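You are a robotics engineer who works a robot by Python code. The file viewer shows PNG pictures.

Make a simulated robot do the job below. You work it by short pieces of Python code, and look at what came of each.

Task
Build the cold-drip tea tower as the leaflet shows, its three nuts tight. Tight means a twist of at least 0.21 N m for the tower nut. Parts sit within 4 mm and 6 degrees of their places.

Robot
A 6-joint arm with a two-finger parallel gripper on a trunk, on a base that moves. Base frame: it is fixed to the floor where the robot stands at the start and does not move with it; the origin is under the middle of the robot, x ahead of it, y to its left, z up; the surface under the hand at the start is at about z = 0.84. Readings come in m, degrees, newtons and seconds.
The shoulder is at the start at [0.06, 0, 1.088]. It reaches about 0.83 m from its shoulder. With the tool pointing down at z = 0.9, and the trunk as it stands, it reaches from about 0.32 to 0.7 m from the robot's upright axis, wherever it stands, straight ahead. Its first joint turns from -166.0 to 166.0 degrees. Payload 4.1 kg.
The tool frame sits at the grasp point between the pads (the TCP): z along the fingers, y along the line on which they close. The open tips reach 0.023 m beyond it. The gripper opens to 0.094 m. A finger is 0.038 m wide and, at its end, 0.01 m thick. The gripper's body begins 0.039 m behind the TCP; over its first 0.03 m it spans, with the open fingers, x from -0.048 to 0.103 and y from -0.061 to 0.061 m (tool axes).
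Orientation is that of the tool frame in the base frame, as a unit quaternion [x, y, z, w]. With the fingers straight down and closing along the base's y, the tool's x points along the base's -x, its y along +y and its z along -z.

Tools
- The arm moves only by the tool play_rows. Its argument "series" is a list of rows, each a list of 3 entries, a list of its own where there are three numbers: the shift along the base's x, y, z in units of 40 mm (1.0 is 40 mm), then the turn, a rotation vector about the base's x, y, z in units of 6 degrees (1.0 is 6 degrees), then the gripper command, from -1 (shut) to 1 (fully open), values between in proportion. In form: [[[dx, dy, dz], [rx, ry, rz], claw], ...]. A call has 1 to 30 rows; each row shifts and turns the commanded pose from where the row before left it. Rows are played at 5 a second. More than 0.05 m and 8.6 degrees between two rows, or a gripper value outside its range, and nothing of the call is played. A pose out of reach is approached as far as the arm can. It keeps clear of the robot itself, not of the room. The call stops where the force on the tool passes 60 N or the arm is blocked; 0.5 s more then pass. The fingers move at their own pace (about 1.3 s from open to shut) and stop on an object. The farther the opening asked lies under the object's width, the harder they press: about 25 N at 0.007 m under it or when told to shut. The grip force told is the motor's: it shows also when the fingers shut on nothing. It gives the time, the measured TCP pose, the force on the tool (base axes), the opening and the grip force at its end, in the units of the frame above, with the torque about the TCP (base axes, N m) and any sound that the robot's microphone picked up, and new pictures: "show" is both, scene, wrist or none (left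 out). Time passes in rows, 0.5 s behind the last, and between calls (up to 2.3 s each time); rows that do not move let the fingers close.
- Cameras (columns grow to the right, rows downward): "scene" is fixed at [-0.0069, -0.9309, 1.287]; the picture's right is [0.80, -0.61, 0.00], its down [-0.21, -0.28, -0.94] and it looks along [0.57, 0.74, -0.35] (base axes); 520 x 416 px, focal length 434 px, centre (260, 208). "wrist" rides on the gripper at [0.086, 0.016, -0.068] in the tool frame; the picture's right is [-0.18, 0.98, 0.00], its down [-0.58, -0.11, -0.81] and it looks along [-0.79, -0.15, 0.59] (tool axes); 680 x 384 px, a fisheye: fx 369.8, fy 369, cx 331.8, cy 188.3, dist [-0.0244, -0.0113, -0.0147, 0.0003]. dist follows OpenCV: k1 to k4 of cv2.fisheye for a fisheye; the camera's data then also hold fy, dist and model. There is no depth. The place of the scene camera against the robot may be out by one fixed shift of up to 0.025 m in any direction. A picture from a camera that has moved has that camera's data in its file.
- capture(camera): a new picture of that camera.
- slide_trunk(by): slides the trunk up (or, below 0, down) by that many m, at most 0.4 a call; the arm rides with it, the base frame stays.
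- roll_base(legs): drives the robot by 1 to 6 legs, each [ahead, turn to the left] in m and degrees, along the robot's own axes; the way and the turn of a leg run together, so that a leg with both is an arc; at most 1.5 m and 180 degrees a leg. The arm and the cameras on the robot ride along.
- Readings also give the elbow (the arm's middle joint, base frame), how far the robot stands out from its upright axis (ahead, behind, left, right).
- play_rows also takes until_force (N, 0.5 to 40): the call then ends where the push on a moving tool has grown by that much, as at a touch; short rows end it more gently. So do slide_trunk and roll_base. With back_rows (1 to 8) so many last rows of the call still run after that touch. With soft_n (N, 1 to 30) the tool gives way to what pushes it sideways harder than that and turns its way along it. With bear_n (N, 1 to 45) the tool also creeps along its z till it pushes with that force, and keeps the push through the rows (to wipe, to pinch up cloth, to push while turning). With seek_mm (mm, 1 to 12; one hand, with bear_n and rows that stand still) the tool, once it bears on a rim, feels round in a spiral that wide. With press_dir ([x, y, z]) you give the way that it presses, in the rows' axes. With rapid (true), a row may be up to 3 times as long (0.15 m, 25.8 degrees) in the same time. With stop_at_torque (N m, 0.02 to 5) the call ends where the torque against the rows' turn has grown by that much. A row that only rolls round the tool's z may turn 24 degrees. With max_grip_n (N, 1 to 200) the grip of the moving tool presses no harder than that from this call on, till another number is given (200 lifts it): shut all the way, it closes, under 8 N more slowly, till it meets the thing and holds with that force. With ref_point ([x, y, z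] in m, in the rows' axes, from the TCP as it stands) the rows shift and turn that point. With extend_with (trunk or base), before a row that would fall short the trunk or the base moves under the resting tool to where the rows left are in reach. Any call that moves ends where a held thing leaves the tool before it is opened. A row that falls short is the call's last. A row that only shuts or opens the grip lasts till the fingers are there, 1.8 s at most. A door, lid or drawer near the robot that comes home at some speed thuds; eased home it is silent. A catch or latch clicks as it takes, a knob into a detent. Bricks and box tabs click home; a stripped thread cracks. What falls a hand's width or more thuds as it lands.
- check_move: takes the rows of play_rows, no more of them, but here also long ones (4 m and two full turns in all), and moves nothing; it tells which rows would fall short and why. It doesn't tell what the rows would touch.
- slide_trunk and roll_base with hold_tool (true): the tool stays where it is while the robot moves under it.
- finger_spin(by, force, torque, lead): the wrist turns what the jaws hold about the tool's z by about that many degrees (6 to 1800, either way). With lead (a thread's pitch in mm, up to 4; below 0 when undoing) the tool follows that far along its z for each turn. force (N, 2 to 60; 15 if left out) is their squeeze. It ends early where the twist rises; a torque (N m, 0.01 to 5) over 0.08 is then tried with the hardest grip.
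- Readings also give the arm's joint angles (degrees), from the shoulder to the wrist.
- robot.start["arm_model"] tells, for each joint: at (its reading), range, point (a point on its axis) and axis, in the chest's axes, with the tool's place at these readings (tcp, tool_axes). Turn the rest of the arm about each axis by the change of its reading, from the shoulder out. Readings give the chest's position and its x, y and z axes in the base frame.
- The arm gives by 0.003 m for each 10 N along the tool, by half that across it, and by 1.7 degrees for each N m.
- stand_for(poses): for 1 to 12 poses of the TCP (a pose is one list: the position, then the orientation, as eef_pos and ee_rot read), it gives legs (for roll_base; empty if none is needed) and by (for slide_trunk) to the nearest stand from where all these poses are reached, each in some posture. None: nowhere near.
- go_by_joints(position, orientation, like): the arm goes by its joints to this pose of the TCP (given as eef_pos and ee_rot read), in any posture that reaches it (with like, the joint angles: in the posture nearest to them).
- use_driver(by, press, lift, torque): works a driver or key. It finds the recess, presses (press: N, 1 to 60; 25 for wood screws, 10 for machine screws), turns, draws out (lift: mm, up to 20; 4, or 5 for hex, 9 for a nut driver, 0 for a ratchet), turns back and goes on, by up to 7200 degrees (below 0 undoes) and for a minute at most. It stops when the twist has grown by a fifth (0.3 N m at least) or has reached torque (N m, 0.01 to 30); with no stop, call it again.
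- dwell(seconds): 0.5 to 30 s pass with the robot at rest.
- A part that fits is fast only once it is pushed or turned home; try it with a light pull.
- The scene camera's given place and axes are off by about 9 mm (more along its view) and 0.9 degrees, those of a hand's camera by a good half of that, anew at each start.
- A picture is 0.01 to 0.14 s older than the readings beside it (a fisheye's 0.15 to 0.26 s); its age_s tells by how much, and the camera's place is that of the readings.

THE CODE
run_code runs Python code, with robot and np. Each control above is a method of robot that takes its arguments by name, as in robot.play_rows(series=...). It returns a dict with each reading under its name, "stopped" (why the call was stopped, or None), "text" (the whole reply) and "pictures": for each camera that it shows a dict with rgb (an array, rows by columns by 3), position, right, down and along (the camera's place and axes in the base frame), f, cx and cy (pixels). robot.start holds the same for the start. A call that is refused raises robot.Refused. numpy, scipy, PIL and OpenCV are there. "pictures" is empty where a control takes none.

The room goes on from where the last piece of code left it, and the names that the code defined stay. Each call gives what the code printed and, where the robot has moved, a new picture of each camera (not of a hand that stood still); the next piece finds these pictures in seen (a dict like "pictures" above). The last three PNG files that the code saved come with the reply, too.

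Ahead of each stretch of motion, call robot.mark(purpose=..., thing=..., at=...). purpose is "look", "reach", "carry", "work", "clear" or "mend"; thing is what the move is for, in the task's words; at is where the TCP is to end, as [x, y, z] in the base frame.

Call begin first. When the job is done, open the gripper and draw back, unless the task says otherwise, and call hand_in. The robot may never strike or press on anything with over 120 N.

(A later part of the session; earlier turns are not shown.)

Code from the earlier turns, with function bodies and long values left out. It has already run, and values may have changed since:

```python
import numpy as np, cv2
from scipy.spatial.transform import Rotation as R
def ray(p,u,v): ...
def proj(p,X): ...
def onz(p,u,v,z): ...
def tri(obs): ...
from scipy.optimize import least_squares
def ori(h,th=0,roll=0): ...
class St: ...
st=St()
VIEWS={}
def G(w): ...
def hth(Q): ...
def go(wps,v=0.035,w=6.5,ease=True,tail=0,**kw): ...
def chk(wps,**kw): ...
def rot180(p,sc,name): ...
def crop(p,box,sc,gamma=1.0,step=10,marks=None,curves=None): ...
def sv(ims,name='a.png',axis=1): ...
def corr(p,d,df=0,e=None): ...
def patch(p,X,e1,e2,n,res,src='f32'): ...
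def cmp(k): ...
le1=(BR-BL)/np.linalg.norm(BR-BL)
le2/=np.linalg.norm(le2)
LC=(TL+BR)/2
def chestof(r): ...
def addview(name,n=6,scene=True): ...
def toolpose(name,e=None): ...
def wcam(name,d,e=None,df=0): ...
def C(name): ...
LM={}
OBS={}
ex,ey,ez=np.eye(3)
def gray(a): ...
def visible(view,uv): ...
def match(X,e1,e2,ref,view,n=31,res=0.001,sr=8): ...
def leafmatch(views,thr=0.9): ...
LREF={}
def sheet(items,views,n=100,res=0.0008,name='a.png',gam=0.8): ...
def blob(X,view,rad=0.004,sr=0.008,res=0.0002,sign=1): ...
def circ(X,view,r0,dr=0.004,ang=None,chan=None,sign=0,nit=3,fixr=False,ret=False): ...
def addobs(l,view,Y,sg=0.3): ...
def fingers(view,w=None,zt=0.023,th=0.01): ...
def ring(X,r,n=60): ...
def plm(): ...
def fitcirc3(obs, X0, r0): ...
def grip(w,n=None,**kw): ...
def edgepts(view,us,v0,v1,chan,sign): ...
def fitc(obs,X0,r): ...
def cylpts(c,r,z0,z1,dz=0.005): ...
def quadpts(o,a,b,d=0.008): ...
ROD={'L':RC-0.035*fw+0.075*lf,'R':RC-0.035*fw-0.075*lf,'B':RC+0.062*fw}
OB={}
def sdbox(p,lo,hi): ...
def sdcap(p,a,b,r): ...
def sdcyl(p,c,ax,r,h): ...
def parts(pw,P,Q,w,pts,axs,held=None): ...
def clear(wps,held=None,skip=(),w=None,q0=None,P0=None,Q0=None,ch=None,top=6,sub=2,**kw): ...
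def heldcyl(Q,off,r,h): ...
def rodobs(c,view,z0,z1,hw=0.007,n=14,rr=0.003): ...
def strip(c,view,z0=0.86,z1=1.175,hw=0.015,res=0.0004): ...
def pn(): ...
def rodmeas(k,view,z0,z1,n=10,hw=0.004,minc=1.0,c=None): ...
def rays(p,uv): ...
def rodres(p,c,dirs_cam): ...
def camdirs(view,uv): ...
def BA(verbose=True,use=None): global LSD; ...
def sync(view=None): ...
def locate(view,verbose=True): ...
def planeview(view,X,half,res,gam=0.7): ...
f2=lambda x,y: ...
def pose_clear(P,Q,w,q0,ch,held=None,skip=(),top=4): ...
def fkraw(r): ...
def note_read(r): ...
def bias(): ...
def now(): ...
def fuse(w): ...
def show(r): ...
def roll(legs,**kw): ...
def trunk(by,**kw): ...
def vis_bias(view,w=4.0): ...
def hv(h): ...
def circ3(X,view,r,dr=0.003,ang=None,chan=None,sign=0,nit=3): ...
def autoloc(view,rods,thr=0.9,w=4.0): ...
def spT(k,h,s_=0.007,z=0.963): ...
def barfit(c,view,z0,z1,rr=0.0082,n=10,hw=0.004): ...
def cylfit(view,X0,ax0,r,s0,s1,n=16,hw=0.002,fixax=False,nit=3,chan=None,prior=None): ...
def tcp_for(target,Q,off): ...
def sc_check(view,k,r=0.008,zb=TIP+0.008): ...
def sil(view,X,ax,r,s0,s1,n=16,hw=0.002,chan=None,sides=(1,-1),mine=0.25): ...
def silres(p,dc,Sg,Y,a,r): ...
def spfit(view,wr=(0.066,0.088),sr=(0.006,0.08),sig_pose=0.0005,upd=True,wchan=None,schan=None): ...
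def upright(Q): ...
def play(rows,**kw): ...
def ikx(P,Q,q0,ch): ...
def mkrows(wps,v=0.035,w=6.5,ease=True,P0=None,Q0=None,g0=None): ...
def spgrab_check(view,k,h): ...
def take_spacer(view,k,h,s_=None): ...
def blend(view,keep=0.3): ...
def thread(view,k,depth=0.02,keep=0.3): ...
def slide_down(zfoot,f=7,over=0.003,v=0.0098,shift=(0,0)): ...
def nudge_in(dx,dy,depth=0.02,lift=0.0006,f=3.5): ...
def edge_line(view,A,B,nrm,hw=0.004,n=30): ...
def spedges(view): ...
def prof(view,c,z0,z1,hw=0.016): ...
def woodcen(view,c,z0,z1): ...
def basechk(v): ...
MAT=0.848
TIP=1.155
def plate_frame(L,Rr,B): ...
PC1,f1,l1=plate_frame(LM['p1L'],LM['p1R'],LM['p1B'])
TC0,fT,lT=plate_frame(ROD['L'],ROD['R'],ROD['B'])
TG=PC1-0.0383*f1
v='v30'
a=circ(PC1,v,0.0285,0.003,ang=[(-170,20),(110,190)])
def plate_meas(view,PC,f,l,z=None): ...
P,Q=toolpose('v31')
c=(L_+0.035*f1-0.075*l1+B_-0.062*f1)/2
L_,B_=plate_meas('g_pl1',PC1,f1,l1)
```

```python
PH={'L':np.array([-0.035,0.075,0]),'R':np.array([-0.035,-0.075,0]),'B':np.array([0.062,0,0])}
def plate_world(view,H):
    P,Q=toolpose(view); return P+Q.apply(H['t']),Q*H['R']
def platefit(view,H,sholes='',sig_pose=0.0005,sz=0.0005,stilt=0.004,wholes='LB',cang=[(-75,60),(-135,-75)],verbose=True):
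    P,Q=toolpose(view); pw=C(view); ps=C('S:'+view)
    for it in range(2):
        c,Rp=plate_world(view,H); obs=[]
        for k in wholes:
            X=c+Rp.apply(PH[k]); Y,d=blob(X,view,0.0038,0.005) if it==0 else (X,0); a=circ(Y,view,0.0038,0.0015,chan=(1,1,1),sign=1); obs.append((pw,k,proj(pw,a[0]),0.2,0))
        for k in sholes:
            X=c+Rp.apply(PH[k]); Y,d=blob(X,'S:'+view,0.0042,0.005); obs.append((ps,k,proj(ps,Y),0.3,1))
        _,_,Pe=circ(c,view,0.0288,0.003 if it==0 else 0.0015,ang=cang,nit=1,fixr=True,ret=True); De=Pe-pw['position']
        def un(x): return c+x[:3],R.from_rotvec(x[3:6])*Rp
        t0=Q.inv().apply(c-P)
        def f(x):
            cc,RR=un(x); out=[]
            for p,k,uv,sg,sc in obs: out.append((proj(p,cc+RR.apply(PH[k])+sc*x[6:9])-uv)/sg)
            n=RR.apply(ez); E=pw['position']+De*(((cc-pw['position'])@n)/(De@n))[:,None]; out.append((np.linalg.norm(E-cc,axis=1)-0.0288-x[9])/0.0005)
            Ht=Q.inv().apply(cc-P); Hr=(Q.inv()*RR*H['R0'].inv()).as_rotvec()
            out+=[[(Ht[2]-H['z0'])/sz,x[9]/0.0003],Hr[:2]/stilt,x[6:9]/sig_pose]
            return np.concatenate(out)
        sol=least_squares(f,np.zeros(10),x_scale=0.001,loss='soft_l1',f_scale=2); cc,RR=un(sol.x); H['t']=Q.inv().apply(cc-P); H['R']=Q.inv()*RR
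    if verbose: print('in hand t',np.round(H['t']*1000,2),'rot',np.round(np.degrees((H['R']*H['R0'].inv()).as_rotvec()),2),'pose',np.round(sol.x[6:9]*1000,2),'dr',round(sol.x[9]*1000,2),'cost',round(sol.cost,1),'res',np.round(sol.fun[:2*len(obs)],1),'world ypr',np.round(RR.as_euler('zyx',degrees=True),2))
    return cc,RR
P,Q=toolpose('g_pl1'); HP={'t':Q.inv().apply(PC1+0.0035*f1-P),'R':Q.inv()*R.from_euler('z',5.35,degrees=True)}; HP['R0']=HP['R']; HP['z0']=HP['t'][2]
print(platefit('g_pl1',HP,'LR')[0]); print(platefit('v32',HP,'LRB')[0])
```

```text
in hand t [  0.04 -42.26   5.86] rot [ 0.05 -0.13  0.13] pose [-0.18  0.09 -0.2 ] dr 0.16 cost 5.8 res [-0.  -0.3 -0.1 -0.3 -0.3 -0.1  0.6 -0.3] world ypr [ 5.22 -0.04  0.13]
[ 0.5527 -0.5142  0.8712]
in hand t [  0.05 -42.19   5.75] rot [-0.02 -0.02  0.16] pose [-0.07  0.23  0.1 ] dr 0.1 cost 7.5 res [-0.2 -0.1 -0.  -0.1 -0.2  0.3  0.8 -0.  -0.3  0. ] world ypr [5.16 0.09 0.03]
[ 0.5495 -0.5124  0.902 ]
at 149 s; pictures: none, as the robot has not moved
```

```python
def plate_tcp(H,ztop,dxy=(0,0),yaw=5.385):
    Rp=R.from_euler('z',yaw,degrees=True); Q=Rp*H['R'].inv(); return np.array([TC0[0]+dxy[0],TC0[1]+dxy[1],ztop])-Q.apply(H['t']),Q
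T,Qp=plate_tcp(HP,TIP+0.015); print(T,hth(Qp))
wp=[((0.475,-0.50,1.03),None),((0.445,-0.472,1.17),None),((0.47,-0.39,1.215),Qp),(T+[-0.004,-0.012,0.03],None),(T+[0,-0.001,0.012],None),(T,None)]
rows,PP,QQ,gg=mkrows(wp,v=0.028)
for P_,Q_ in zip(PP,QQ):
    c=P_+Q_.apply(HP['t']); print(np.round(P_,3),'left edge to rodR',round(ROD['R'][1]-(c[1]+0.1),3),'bottom',round(c[2]-0.010,3))
q=clear(wp,v=0.028,w=0.0257); clear([(T-[0,0,0.165],None)],P0=T,Q0=Qp,q0=q,w=0.045,top=8); print(robot.check_move(series=rows)['text'])
```

```text
[ 0.5285 -0.2748  1.1756] [95.33 -0.13 -0.15]
[ 0.508 -0.516  0.908] left edge to rodR 0.063 bottom 0.892
[ 0.506 -0.515  0.914] left edge to rodR 0.063 bottom 0.898
[ 0.502 -0.514  0.93 ] left edge to rodR 0.061 bottom 0.914
[ 0.494 -0.511  0.955] left edge to rodR 0.058 bottom 0.94
[ 0.487 -0.507  0.981] left edge to rodR 0.054 bottom 0.966
[ 0.481 -0.503  1.007] left edge to rodR 0.051 bottom 0.992
[ 0.474 -0.499  1.033] left edge to rodR 0.047 bottom 1.018
[ 0.467 -0.496  1.061] left edge to rodR 0.043 bottom 1.045
[ 0.46  -0.492  1.09 ] left edge to rodR 0.039 bottom 1.074
[ 0.453 -0.487  1.118] left edge to rodR 0.034 bottom 1.103
[ 0.448 -0.481  1.144] left edge to rodR 0.029 bottom 1.129
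[ 0.445 -0.474  1.166] left edge to rodR 0.022 bottom 1.15
[ 0.447 -0.462  1.183] left edge to rodR 0.009 bottom 1.167
[ 0.453 -0.439  1.199] left edge to rodR -0.014 bottom 1.184
[ 0.462 -0.411  1.211] left edge to rodR -0.041 bottom 1.196
[ 0.472 -0.386  1.215] left edge to rodR -0.067 bottom 1.199
[ 0.484 -0.361  1.214] left edge to rodR -0.092 bottom 1.199
[ 0.499 -0.335  1.213] left edge to rodR -0.118 bottom 1.197
[ 0.513 -0.31   1.21 ] left edge to rodR -0.143 bottom 1.195
[ 0.523 -0.289  1.206] left edge to rodR -0.163 bottom 1.191
[ 0.528 -0.278  1.194] left edge to rodR -0.175 bottom 1.179
[ 0.529 -0.275  1.183] left edge to rodR -0.177 bottom 1.167
[ 0.529 -0.275  1.178] left edge to rodR -0.178 bottom 1.162
[ 0.529 -0.275  1.176] left edge to rodR -0.178 bottom 1.16
23 rows; ik err 0 q end [  34.7   21.1    0.    77.5   -0.    81.2 -130.1] max dq [3.4 4.4 0.  4.6 0.  3.2 3.3] min [  34.7   21.1    0.    34.7   -0.    72.7 -152. ] max [  56.6   72.4    0.    77.5   -0.    93.2 -130.1]
   [('fing', 'rodR', 35, 17), ('fing', 'rodL', 53, 23), ('body', 'rodL', 62, 23), ('body', 'rodR', 71, 23), ('fing', 'rodB', 73, 23), ('rail', 'rodL', 78, 23)]
9 rows; ik err 0 q end [  34.7   29.2    0.    94.4   -0.    56.3 -130.1] max dq [0.  1.9 0.  4.  0.  5.  0. ] min [  34.7   21.1    0.    77.5   -0.    56.3 -130.1] max [  34.7   29.2    0.    94.4   -0.    81.2 -130.1]
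   [('cam', 'rodR', 7, 5), ('brk', 'rodR', 12, 6), ('wrist', 'rodR', 14, 9), ('wrist', 'rodL', 14, 9), ('fing', 'carafe', 23, 9), ('body', 'rodL', 24, 7), ('flange', 'rodL', 32, 9), ('flange', 'rodR', 33, 8)]
every row is in reach
at 149 s; pictures: scene, wrist
```

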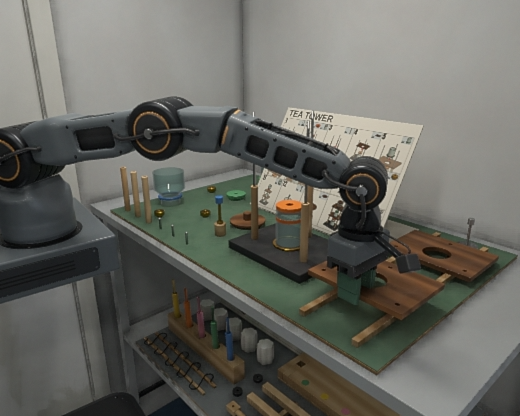

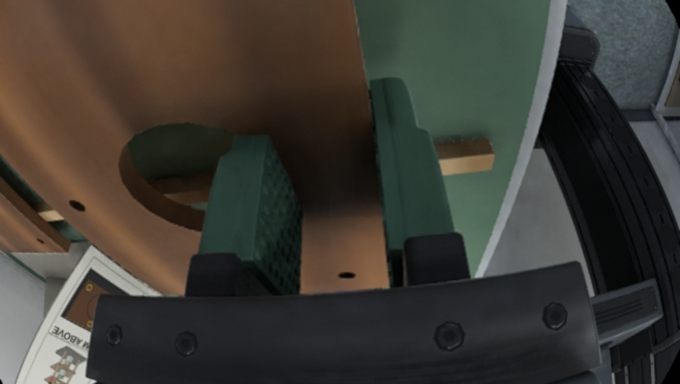

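```python
wp=[((0.475,-0.505,1.03),None),((0.435,-0.487,1.19),None),((0.47,-0.39,1.22),Qp),(T+[-0.004,-0.012,0.03],None),(T+[0,-0.001,0.012],None),(T,None)]
clear(wp,v=0.028,w=0.0257); print(robot.check_move(series=mkrows(wp,v=0.028)[0])['text'])
go(wp,v=0.028,tail=1); pn(); addview('v33',10); rot180(VIEWS['v33'],2,'a.png'); sv(crop(C('S:v33'),(230,70,370,170),9,0.8),'b.png')
```

```text
24 rows; ik err 0 q end [  34.7   21.1    0.    77.5   -0.    81.2 -130.1] max dq [3.3 5.1 0.  7.  0.  4.  3.3] min [  34.7   21.1    0.    34.7   -0.    72.9 -153.4] max [  58.1   72.4    0.    77.5   -0.    98.6 -130.1]
   [('fing', 'rodR', 38, 18), ('fing', 'rodL', 53, 24), ('body', 'rodL', 62, 24), ('body', 'rodR', 71, 24), ('fing', 'rodB', 73, 24), ('rail', 'rodL', 78, 24)]
every row is in reach
t 153.9 stop None P [0.5272, -0.2751, 1.1767] err mm [-1.3 -0.3  1.1] hth [95.11 -0.08 -0.08] F [-0.2, -0.5, -1.5] M [-0.03, 0.12, 0.01] w 0.0257 gf 25.0 q [34.7, 20.9, 0.0, 77.4, -0.1, 81.5, -129.8] chest [0.0697, 0.0017, 1.0887]
   > joints allow a turn about the tool's z of: [300.0, -40.0]
   now [ 0.5277 -0.2756  1.1767] [95.11 -0.14 -0.09] d mm [-0.8 -0.8  1. ]
at 154 s; pictures: scene, wrist, a.png, b.png
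```

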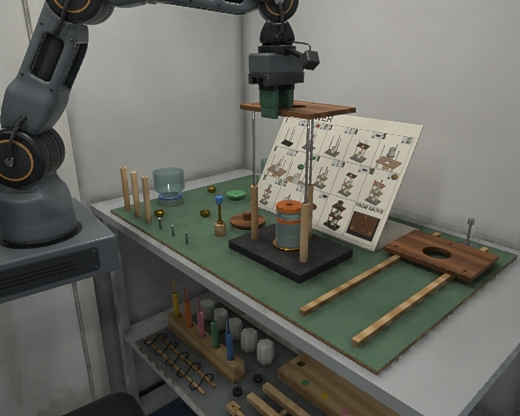

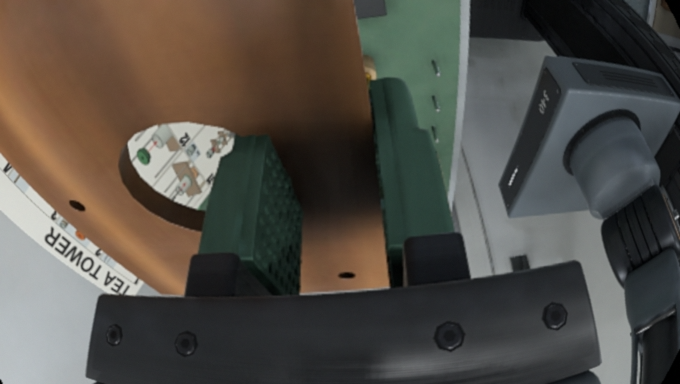

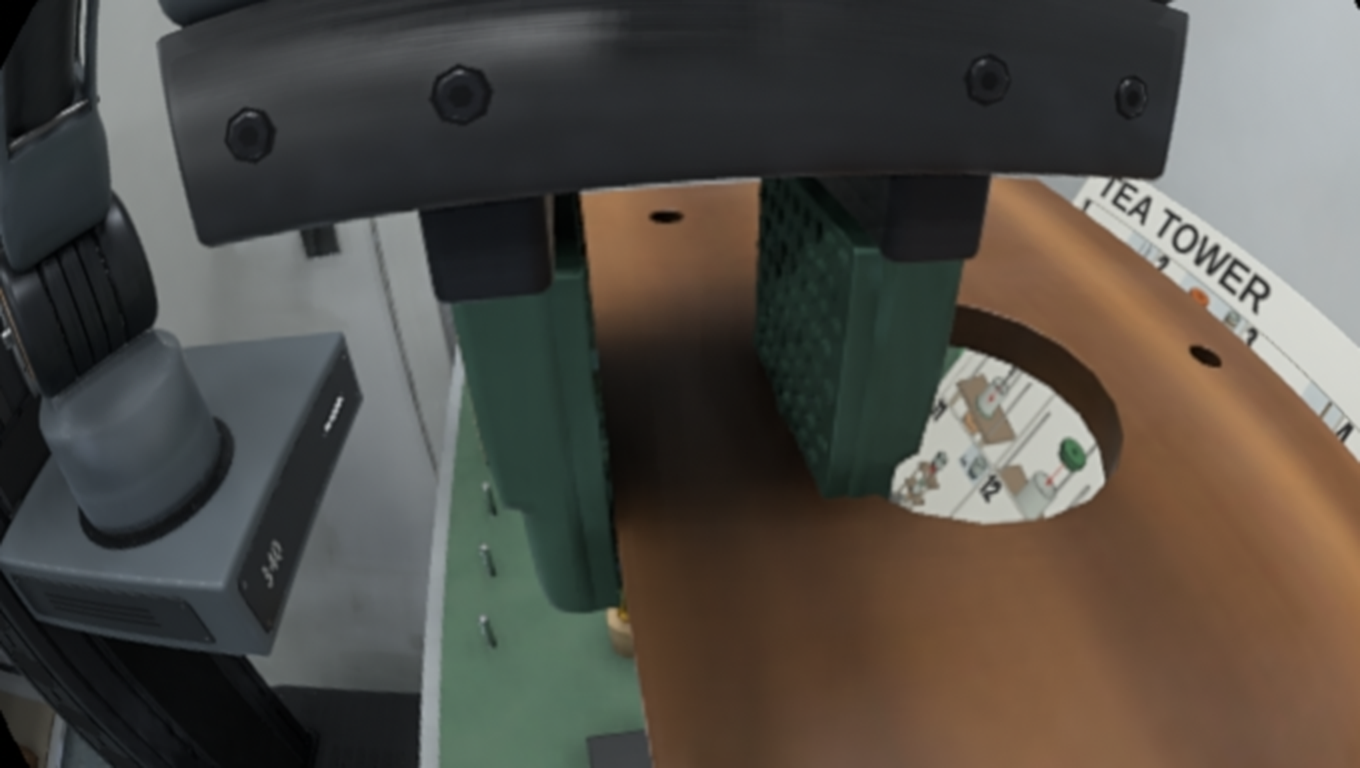

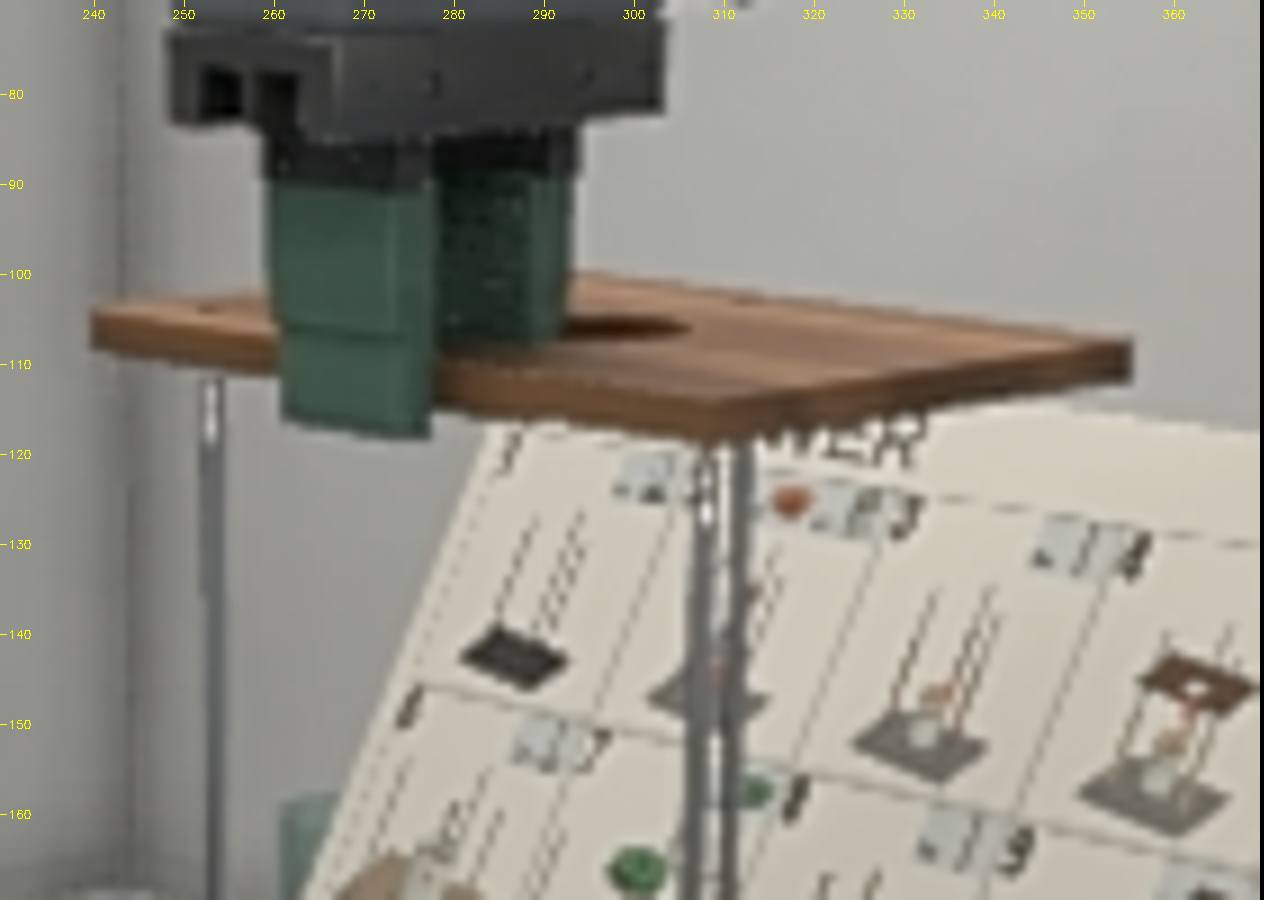

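```python
sv([patch(C(v),LC,le1,le2,460,0.001,'rgb')[0] for v in ['v33','v2']])
def on_leaf(u,v):
    # refit plane from landmarks
    A=np.array([LM[l] for l in LM if l.startswith('lf') and l in LSD]); m=A.mean(0); n=np.linalg.svd(A-m)[2][2]; X=LC+le1*(u-229.5)*0.001+le2*(v-229.5)*0.001; return X-n*((X-m)@n)
def addleaf(name,u,v,ref,views,n=21):
    X=on_leaf(u,v); LM[name]=X; LREF[name]=ref; OBS[(name,ref)]=(*proj(C(ref),X),0.25); LN[name]=n
    for vv in views:
        m=match(X,le1,le2,ref,vv,n,0.001,5)
        if m and m[1]>0.9: OBS[(name,vv)]=(*m[0],0.25)
    ob=[(C(vv),*o[:2]) for (l,vv),o in OBS.items() if l==name]
    if len(ob)>=3: LM[name]=tri(ob)[0]
    print(name,len(ob),np.round((LM[name]-X)*1000,1))
LN={}
for i,u in enumerate([45,70,105,135,165,185]): addleaf('lft%d'%i,u,97,'v2',['v12','v16','v17','v20','g_sp6','S'],23)
```

```text
lft0 7 [ 0.1 -0.2  0.2]
lft1 7 [-0.1 -0.  -0. ]
lft2 6 [ 0.2 -0.2  0.2]
lft3 7 [ 0.  -0.1  0.1]
lft4 5 [ 0.1 -0.2  0.2]
lft5 6 [-0.1 -0.1 -0. ]
at 154 s; pictures: a.png
```

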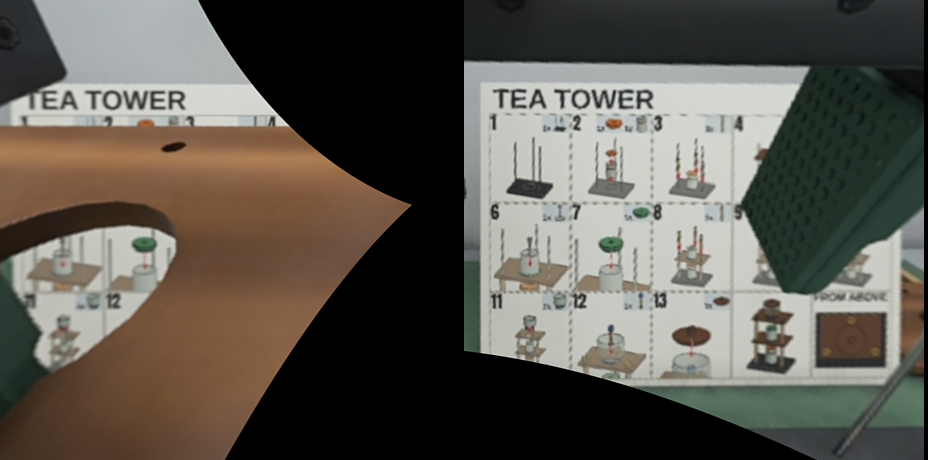

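```python
for i,(u,v) in enumerate([(65,262),(143,246),(113,302),(88,302),(65,330),(45,275),(90,270)]): addleaf('lfh%d'%i,u,v,'v2',['v1','v12','v4','v20','g_sp6','v10','S'],21)
def leafmatch(views,thr=0.9):
    for l in list(LM):
        if not l.startswith('lf'): continue
        ref=LREF[l]; 
        for v in views:
            if v==ref: continue
            m=match(LM[l],le1,le2,ref,v,LN.get(l,31),0.001,6)
            if m and m[1]>thr:
                # the template is cut round the landmark's projection, not round its own reading
                OBS[(l,v)]=(*m[0],0.25)
            else: OBS.pop((l,v),None)
v='v33'; leafmatch([v],0.9); print([l for (l,vv) in OBS if vv==v]); locate(v)
print([(l,np.round(proj(C(v),LM[l])-o[:2],2)) for (l,vv),o in OBS.items() if vv==v])
def holes(view,H):
    c,Rp=plate_world(view,H); o={k:np.round((c+Rp.apply(PH[k])-ROD[k])*1000,1) for k in 'LRB'}; print(o,'ypr',np.round(Rp.as_euler('zyx',degrees=True),2)); return c,Rp
H2=dict(HP); platefit(v,H2); holes(v,HP); holes(v,H2)
def corner_lat(view,H):
    c,Rp=plate_world(view,H); out=[]
    for loc in ([-0.055,0.095,-0.005],[0.08,-0.095,-0.005]):
        X=c+Rp.apply(loc); p=C('S:'+view); d=X[:2]-p['position'][:2]; d/=np.linalg.norm(d); nrm=np.array([-d[1],d[0],0])
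        e=edge_line('S:'+view,X-0.002*ez,X+0.002*ez,nrm,0.006,3); out.append(np.round(e[:,1]*1000,2))
    print('scene corners',out)
corner_lat(v,HP)
```

```text
lfh0 7 [-0.   0.   0.2]
lfh1 7 [ 0.2 -0.1 -0. ]
lfh2 8 [ 0.  -0.1 -0.1]
lfh3 8 [ 0.1 -0.  -0. ]
lfh4 7 [ 0. -0.  0.]
lfh5 7 [ 0.1 -0.2 -0.1]
lfh6 8 [-0.2  0.3  0. ]
['lf5', 'lf13', 'lf29', 'lfb3', 'lft1', 'lft2', 'lft3', 'lft4', 'lft5', 'lfh0', 'lfh1', 'lfh2', 'lfh3', 'lfh4', 'lfh5', 'lfh6']
v33 n 16 0 P [ 0.5272 -0.2754  1.1767] [95.13 -0.05  0.  ] e [-0.6 -0.   0.3] [0.08 0.1  0.02] sd [0.4 0.4 0.4] cost 5.5 vs cmd [-1.4 -0.6  1.1]
[('lf5', array([-0.15,  0.11])), ('lf13', array([ 0.09, -0.1 ])), ('lf29', array([0.29, 0.1 ])), ('lfb3', array([-0.09,  0.03])), ('lft1', array([-0.05,  0.02])), ('lft2', array([ 0.09, -0.09])), ('lft3', array([-0.07, -0.06])), ('lft4', array([-0.15, -0.13])), ('lft5', array([-0.17,  0.06])), ('lfh0', array([ 0.25, -0.1 ])), ('lfh1', array([-0.07, -0.01])), ('lfh2', array([0.05, 0.18])), ('lfh3', array([0.13, 0.09])), ('lfh4', array([0.18, 0.06])), ('lfh5', array([0.16, 0.22])), ('lfh6', array([-0.33, -0.23]))]
in hand t [  0.13 -42.27   5.88] rot [ 0.05 -0.16  0.11] pose [0. 0. 0.] dr 0.05 cost 9.3 res [ 0.1 -0.3 -0.  -0.2] world ypr [5.24 0.11 0.21]
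{'L': array([  -1.1,   -0.4, 1171.1]), 'R': array([  -1.6,   -0.7, 1171. ]), 'B': array([  -1.2,   -0.7, 1170.8])} ypr [5.19 0.16 0.06]
{'L': array([  -1.1,   -0.5, 1171.2]), 'R': array([  -1.5,   -0.8, 1170.6]), 'B': array([  -1.1,   -0.7, 1170.7])} ypr [5.24 0.11 0.21]
scene corners [array([-1.69, -1.7 , -1.54]), array([0.32, 0.46, 0.44])]
at 154 s; pictures: none, as the robot has not moved
```

```python
HP['t']=(HP['t']+H2['t'])/2; HP['R']=R.concatenate([HP['R'],H2['R']]).mean()
play([[[0.0003/0.04,0.0003/0.04,-0.002/0.04],[0,0,0.04/6],-1],[[0.0002/0.04,0.0002/0.04,-0.002/0.04],[0,0,0.03/6],-1],[[0,0,0],[0,0,0],-1]]); pn()
addview('v34',10); v='v34'; leafmatch([v],0.9); locate(v); holes(v,HP); corner_lat(v,HP)
```

```text
t 154.7 stop None P [0.53, -0.274, 1.171] err mm [ 1.   0.3 -0.6] hth [95.11 -0.08 -0.08] F [-0.3, 0.7, -0.7] M [0.01, 0.08, 0.0] w 0.0257 gf 24.9 q [34.5, 21.1, 0.0, 78.0, -0.1, 80.8, -129.6] chest [0.0697, 0.0018, 1.0887]
   > joints allow a turn about the tool's z of: [300.0, -40.0]
   now [ 0.5294 -0.2744  1.1713] [95.11 -0.11 -0.05] d mm [ 0.4 -0.  -0.3]
v34 n 14 0 P [ 0.5286 -0.2742  1.1716] [95.17 -0.04  0.01] e [-0.6  0.1  0.5] [0.06 0.07 0.06] sd [0.4 0.4 0.4] cost 9.6 vs cmd [-0.4  0.2  0. ]
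{'L': array([   0.3,    0.8, 1166.1]), 'R': array([  -0. ,    0.5, 1165.7]), 'B': array([   0.3,    0.6, 1165.7])} ypr [5.25 0.15 0.14]
scene corners [array([-1.2 , -1.19, -1.11]), array([0.33, 0.26, 0.32])]
at 155 s; pictures: scene, wrist
```

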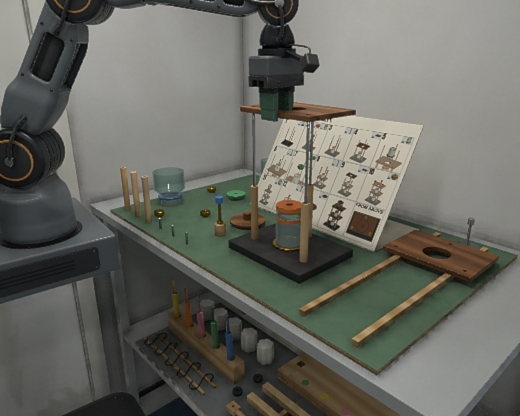

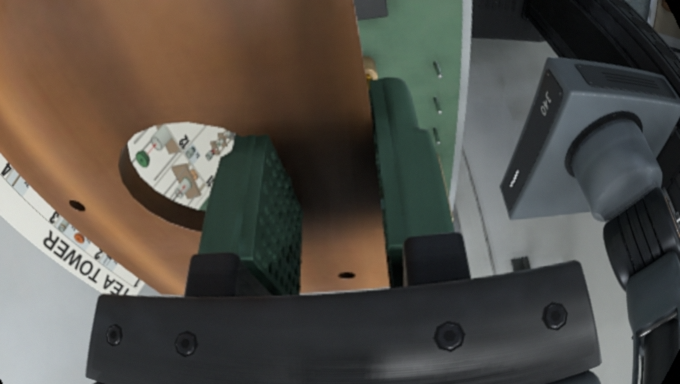

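```python
def down(dz,f,v=0.003,shift=(0,0),tail=0):
    Qn=st.Q; xy=st.P[:2]+shift; n=int(np.ceil(dz/v)); rows=[[[0,0,-dz/n/0.04],[0,0,0],st.g] for i in range(n)]; rows[0][0][0]=shift[0]/0.04; rows[0][0][1]=shift[1]/0.04
    r=play(rows+[[[0,0,0],[0,0,0],st.g]]*tail,until_force=f)
    if r['stopped']: st.P=np.r_[xy,now()[0][2]]; st.Q=Qn
    pn(); return r
r=down(0.03,4,tail=2); print('plate bottom',now()[0][2]-0.0158)
```

```text
t 156.7 stop stopped in row 7: the force on the tool changed by as much as was asked; the commanded pose now lies on the row's line, as far along as the tool got P [0.5309, -0.2754, 1.1555] err mm [ 1.9 -1.1 13.9] hth [95.11  0.08 -0.08] F [0.1, -0.1, -1.6] M [-0.02, 0.08, -0.05] w 0.0257 gf 24.9 q [34.6, 21.5, 0.0, 80.1, 0.2, 78.3, -129.8] chest [0.0696, 0.0018, 1.0887]
   > joints allow a turn about the tool's z of: [300.0, -40.0]
   > stopped in row 7: the force on the tool changed by as much as was asked; the commanded pose now lies on the row's line, as far along as the tool got
   now [ 0.5301 -0.275   1.1556] [95.13  0.08 -0.15] d mm [ 1.1 -0.7  0. ]
plate bottom 1.1398011959516336
at 157 s; pictures: scene, wrist
```

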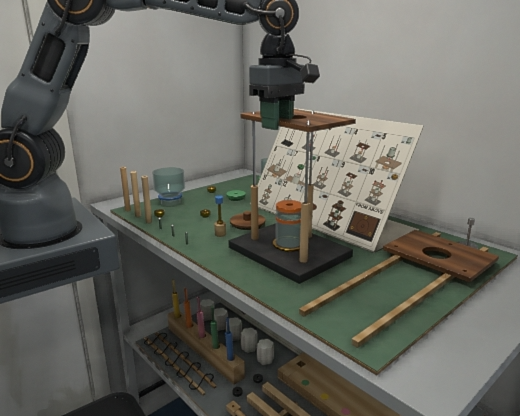

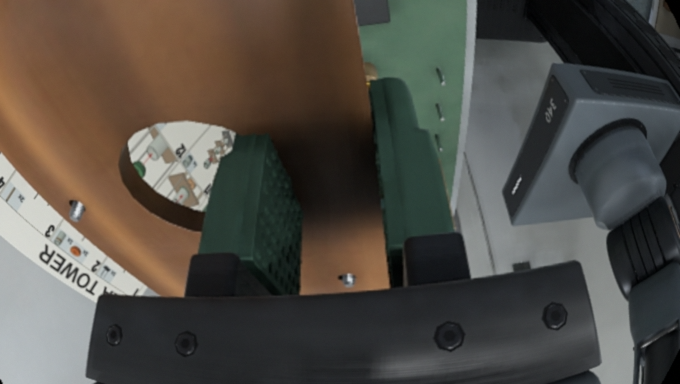

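```python
addview('v35',10); v='v35'; leafmatch([v],0.9); locate(v); holes(v,HP)
sv([np.vstack([crop(C(v),(325,262,370,295),14,0.8),crop(C('v34'),(325,262,370,295),14,0.8)]),np.vstack([crop(C(v),(55,190,100,225),14,0.8),crop(C('v34'),(55,190,100,225),14,0.8)])])
c,Rp=plate_world(v,HP); print(circ(c,v,0.0288,0.002,ang=[(-135,60)]),c)
```

```text
v35 n 12 0 P [ 0.5292 -0.2747  1.1552] [95.16  0.26  0.12] e [-0.7  0.3 -0.1] [0.15 0.28 0.03] sd [0.5 0.4 0.5] cost 10.7 vs cmd [ 0.1 -0.4 -0.4]
{'L': array([   0.8,    0.2, 1150. ]), 'R': array([   0.5,   -0.1, 1148.8]), 'B': array([   0.8,    0.1, 1149. ])} ypr [5.24 0.27 0.43]
(array([ 0.5704, -0.2708,  1.1493]), np.float64(0.029652834486560503), 0.15, 63) [ 0.5712 -0.271   1.1493]
at 157 s; pictures: a.png
```

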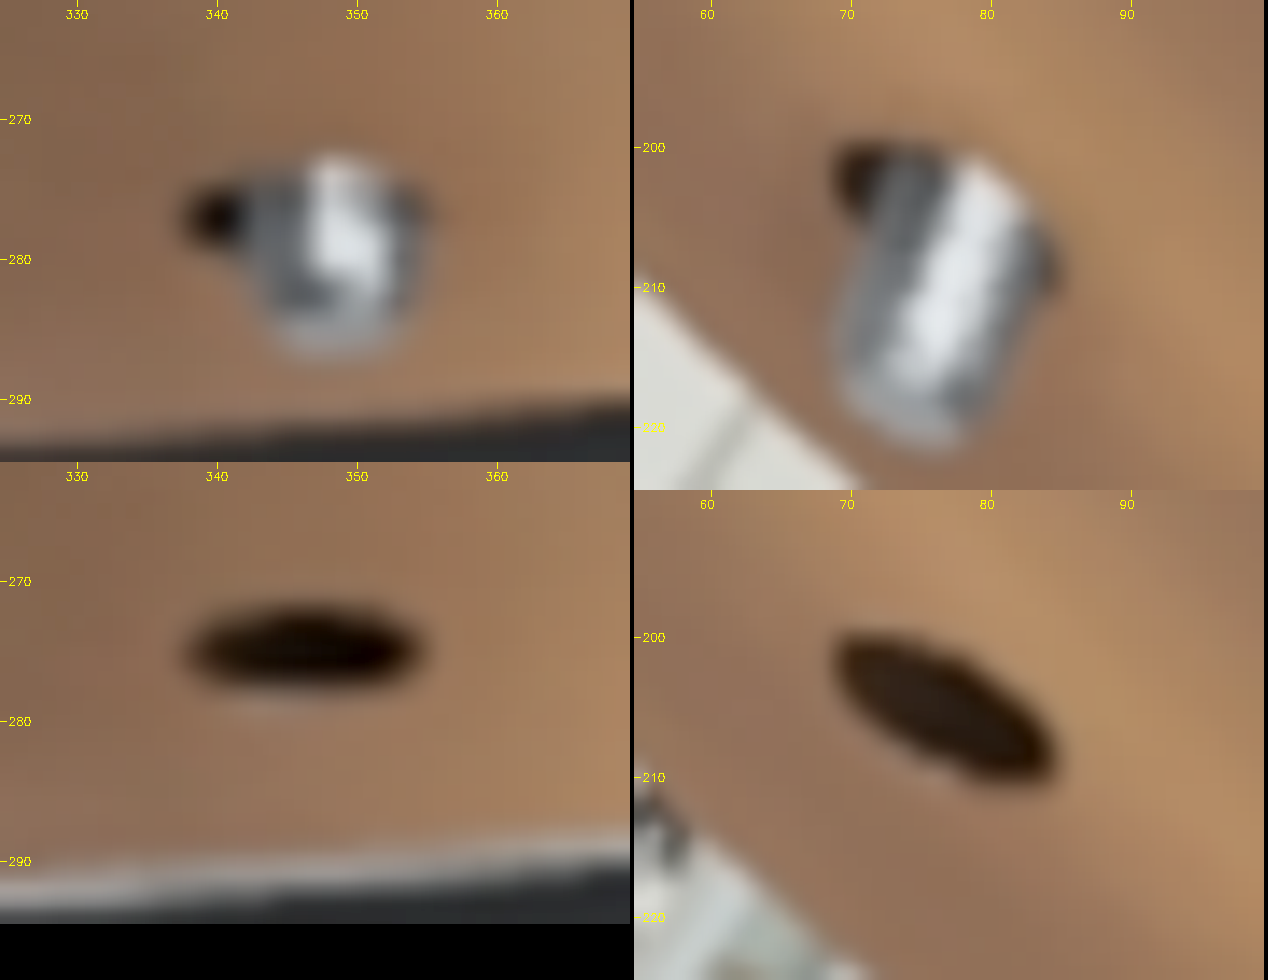

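```python
Qn=st.Q; xy=st.P[:2]+[-0.0004,0]
rows=[[[-0.0002/0.04,0,0],[0,0,0],-1],[[-0.0002/0.04,0,-0.0005/0.04],[0,0,0],-1],[[0,0,-0.001/0.04],[0,0,0],-1]]+[[[0,0,-0.0025/0.04],[0,0,0],-1]]*6+[[[0,0,0],[0,0,0],-1]]*2
r=play(rows,until_force=5)
if r['stopped']: st.P=np.r_[xy,now()[0][2]]; st.Q=Qn
pn(); print('plate bottom',now()[0][2]-0.0158); addview('v36',8)
sv([crop(C('v36'),(325,255,370,295),14,0.8),crop(C('v36'),(55,190,100,230),14,0.8)])
```

```text
t 159.1 stop None P [0.5285, -0.2747, 1.1394] err mm [-0.1 -0.4  0.3] hth [95.11 -0.01 -0.16] F [-0.2, 0.1, -1.1] M [0.0, 0.06, 0.01] w 0.0257 gf 25.2 q [34.7, 21.6, 0.0, 82.8, 0.2, 75.5, -129.8] chest [0.0697, 0.0018, 1.0887]
   > mean force: [0.34, 0.3, -1.49]
   > joints allow a turn about the tool's z of: [300.0, -40.0]
   now [ 0.5283 -0.2748  1.139 ] [95.08  0.04 -0.18] d mm [-0.3 -0.4 -0.1]
plate bottom 1.123248321398435
at 159 s; pictures: scene, wrist, a.png
```

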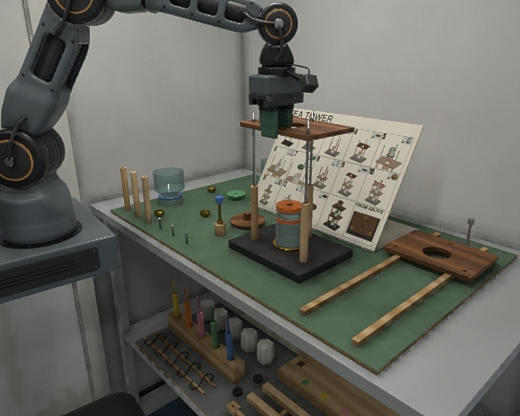

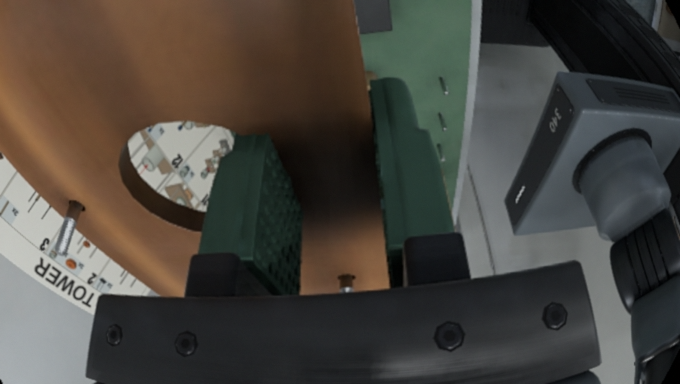

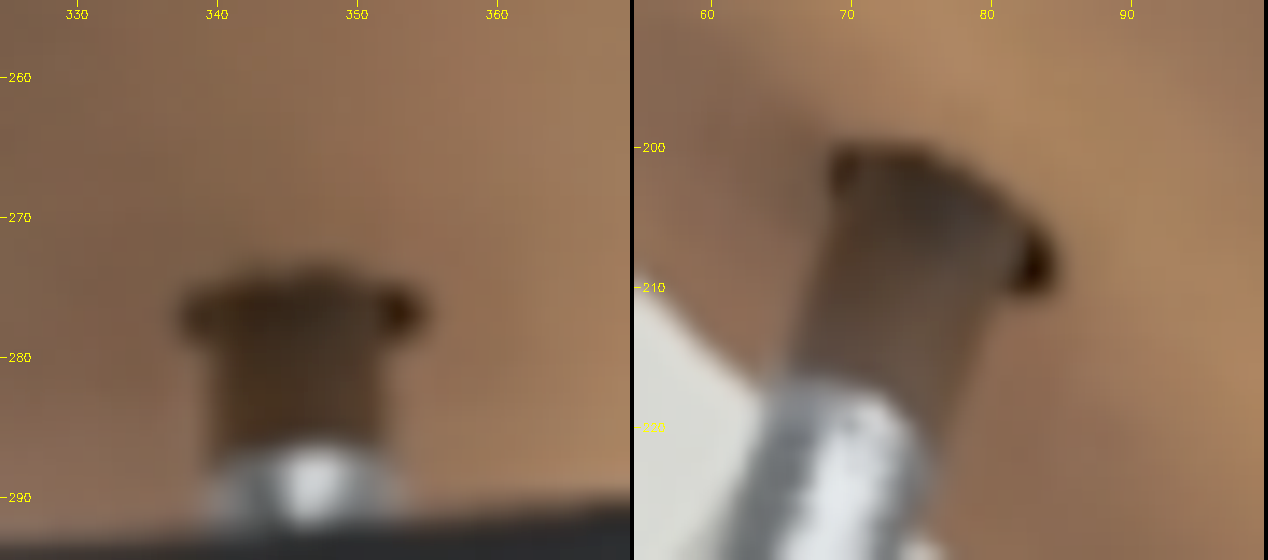

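```python
Qn=st.Q; xy=st.P[:2].copy()
rows=[[[0,0,-0.0059/0.04],[0,0,0],-1]]*20+[[[0,0,-0.003/0.04],[0,0,0],-1]]*5
r=play(rows,until_force=6)
if r['stopped']: st.P=np.r_[xy,now()[0][2]]; st.Q=Qn
pn(); print('plate bottom',now()[0][2]-0.0158); addview('v37',8); sv(crop(C('S:v37'),(230,100,370,240),8,0.8))
```

```text
t 165.5 stop stopped in row 25: the force on the tool changed by as much as was asked; the commanded pose now lies on the row's line, as far along as the tool got P [0.528, -0.2748, 1.0115] err mm [-0.6 -0.5  5.4] hth [95.27 -0.65 -0.13] F [0.0, 0.9, -0.4] M [0.03, -0.02, 0.03] w 0.0257 gf 25.4 q [34.5, 28.6, 0.0, 94.8, -0.4, 56.0, -129.6] chest [0.0696, 0.0018, 1.0887]
   > joints allow a turn about the tool's z of: [300.0, -40.0]
   > stopped in row 25: the force on the tool changed by as much as was asked; the commanded pose now lies on the row's line, as far along as the tool got
   now [ 0.5282 -0.2748  1.0121] [95.29 -0.65 -0.19] d mm [-0.5 -0.4  0. ]
plate bottom 0.9962643047806392
at 166 s; pictures: scene, wrist, a.png
```

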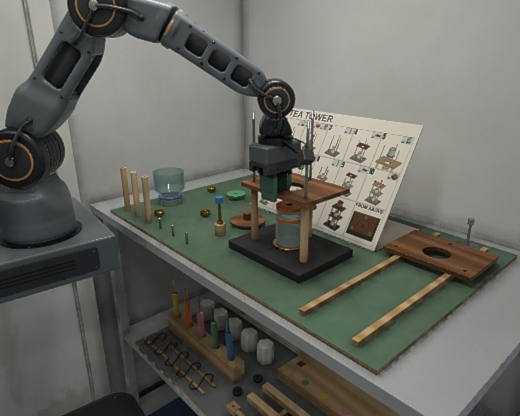

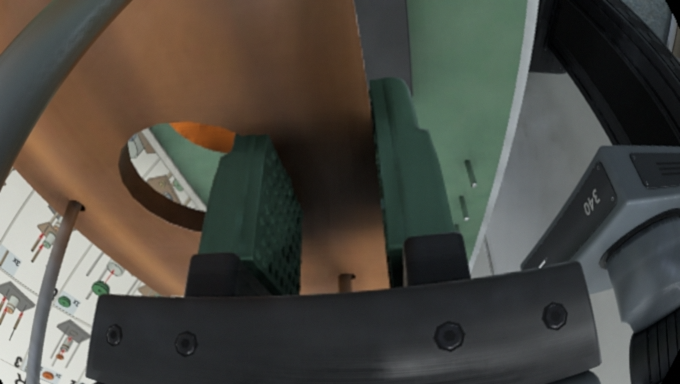

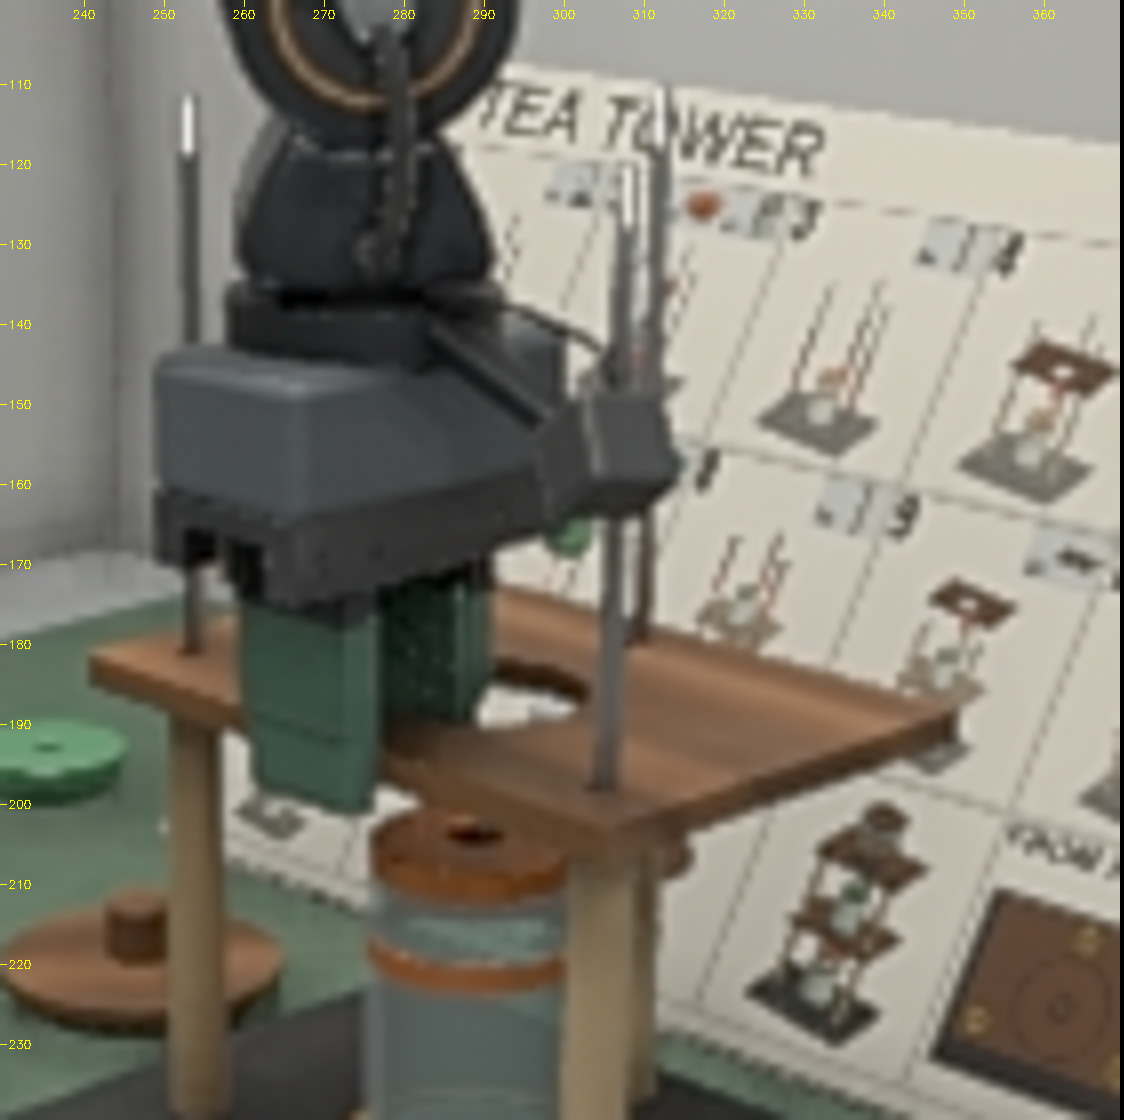

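```python
PT1=1.006
OB['shelf1']=np.concatenate([quadpts(TC0+[0,0,z]-0.055*fT-0.095*lT,0.135*fT,0.19*lT) for z in (PT1,PT1-0.01)])
GC=np.array([0.8395,0.153,0]); OB['gcup']=cylpts(GC,0.0265,MAT,0.934); OB['glid']=cylpts(LM['green'],0.029,MAT,0.866)
st.P,st.Q=(st.P+now()[0])/2,R.concatenate([st.Q,now()[1]]).mean()
TG=GC+[0,0,0.915]-0.002*hv(12)
wp=[(st.P+[-0.001,0,0.034],None,G(0.05)),(st.P+[-0.06,-0.005,0.055],None,G(0.06)),((0.445,-0.17,1.08),ori(70,8),G(0.078)),((0.56,0.04,1.06),ori(30,25)),((0.72,0.125,0.985),ori(14,37)),(TG-0.06*hv(12)+[0,0,0.03],ori(12,40))]
q=clear(wp,g0=G(0.05),skip=['shelf1'],top=8); clear(wp[1:],P0=wp[0][0],g0=G(0.05),top=3)
clear([(TG,None)],P0=wp[-1][0],Q0=ori(12,40),q0=q,w=0.078); print(robot.check_move(series=mkrows(wp)[0])['text'])
```

```text
26 rows; ik err 0 q end [-12.   50.2   0.   78.   -0.1  11.8   0.1] max dq [5.5 5.8 0.  6.5 5.7 4.8 9.1] min [ -12.    -0.9    0.    78.    -0.2   11.8 -134.9] max [ 40.1  50.2   0.  124.5  22.7  61.9   0.1]
   [('cam', 'rodR', 6, 0), ('brk', 'rodR', 13, 0), ('wrist', 'rodL', 14, 0), ('wrist', 'rodR', 16, 0), ('body', 'rodL', 23, 2), ('fing', 'rodL', 23, 7), ('fing', 'carafe', 24, 0), ('fing', 'gcup', 25, 26)]
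25 rows; ik err 0 q end [-12.   50.2   0.   78.   -0.1  11.8   0.1] max dq [5.5 5.8 0.  6.5 5.7 4.8 9.2] min [ -12.    -0.9    0.    78.    -0.2   11.8 -134.9] max [ 40.1  50.2   0.  124.5  22.7  61.9   0.1]
   [('cam', 'rodR', 7, 0), ('brk', 'rodR', 14, 0), ('fing', 'shelf1', 17, 0)]
6 rows; ik err 0 q end [-12.   65.5   0.   54.   -0.1  20.5   0.1] max dq [0.  4.7 0.  7.5 0.  2.7 0. ] min [-12.   50.2   0.   54.   -0.1  11.8   0.1] max [-12.   65.5   0.   78.   -0.1  20.5   0.1]
   [('rail', 'gcup', 9, 6), ('body', 'gcup', 9, 6), ('fing', 'gcup', 13, 5), ('cam', 'glid', 26, 6), ('rail', 'leaflet', 39, 0), ('fing', 'leaflet', 40, 0)]
every row is in reach
at 166 s; pictures: scene, wrist
```

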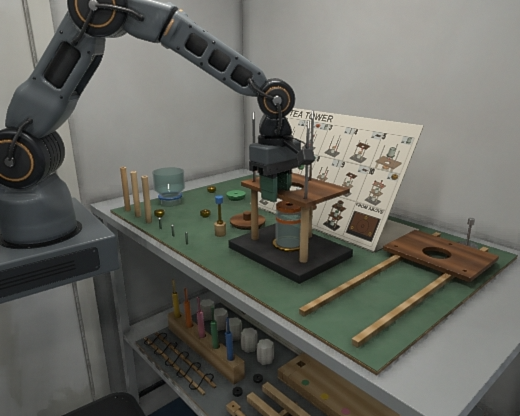

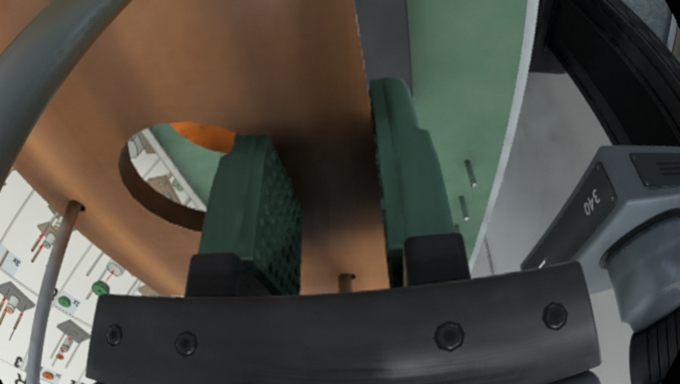

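```python
robot.mark(purpose='clear',thing='shelf',at=list(wp[1][0]))
st.g=G(0.05)
play([[[0,0,0],[0,0,0],G(0.05)]]+mkrows(wp[:2],v=0.02,ease=([0.4],[0.7]))[0])
TG=GC+[0,0,0.914]-0.002*hv(12)
wp2=[wp[2],((0.56,0.04,1.06),ori(30,22)),((0.72,0.125,0.99),ori(14,33)),(TG-0.06*hv(12)+[0,0,0.03],ori(12,35))]
robot.mark(purpose='reach',thing='cup with green collar',at=list(TG))
go(wp2); pn(); addview('v38',8); rot180(VIEWS['v38'],2,'a.png')
```

```text
t 168.2 stop None P [0.4679, -0.2797, 1.0681] err mm [-0.5 -0.2  1. ] hth [95.35 -0.41 -0.06] F [-0.2, -0.3, -0.5] M [-0.02, -0.01, 0.02] w 0.0626 gf 0.0 q [39.6, 17.0, 0.0, 102.0, -0.2, 60.6, -134.9] chest [0.0696, 0.0018, 1.0887]
   > joints allow a turn about the tool's z of: [300.0, -30.0]
t 173.3 stop None P [0.7775, 0.1387, 0.9423] err mm [-1.4 -1.4 -1.7] hth [12.09 35.03  0.16] F [-0.2, 0.2, -0.3] M [-0.01, 0.01, -0.04] w 0.0782 gf 0.1 q [-12.1, 51.5, 0.0, 74.1, 0.5, 19.4, -0.4] chest [0.0697, 0.0019, 1.0887]
   > joints allow a turn about the tool's z of: [170.0, -170.0]
   now [0.7781 0.1397 0.9421] [12.11 35.02  0.17] d mm [-0.7 -0.4 -1.9]
at 173 s; pictures: scene, wrist, a.png
```

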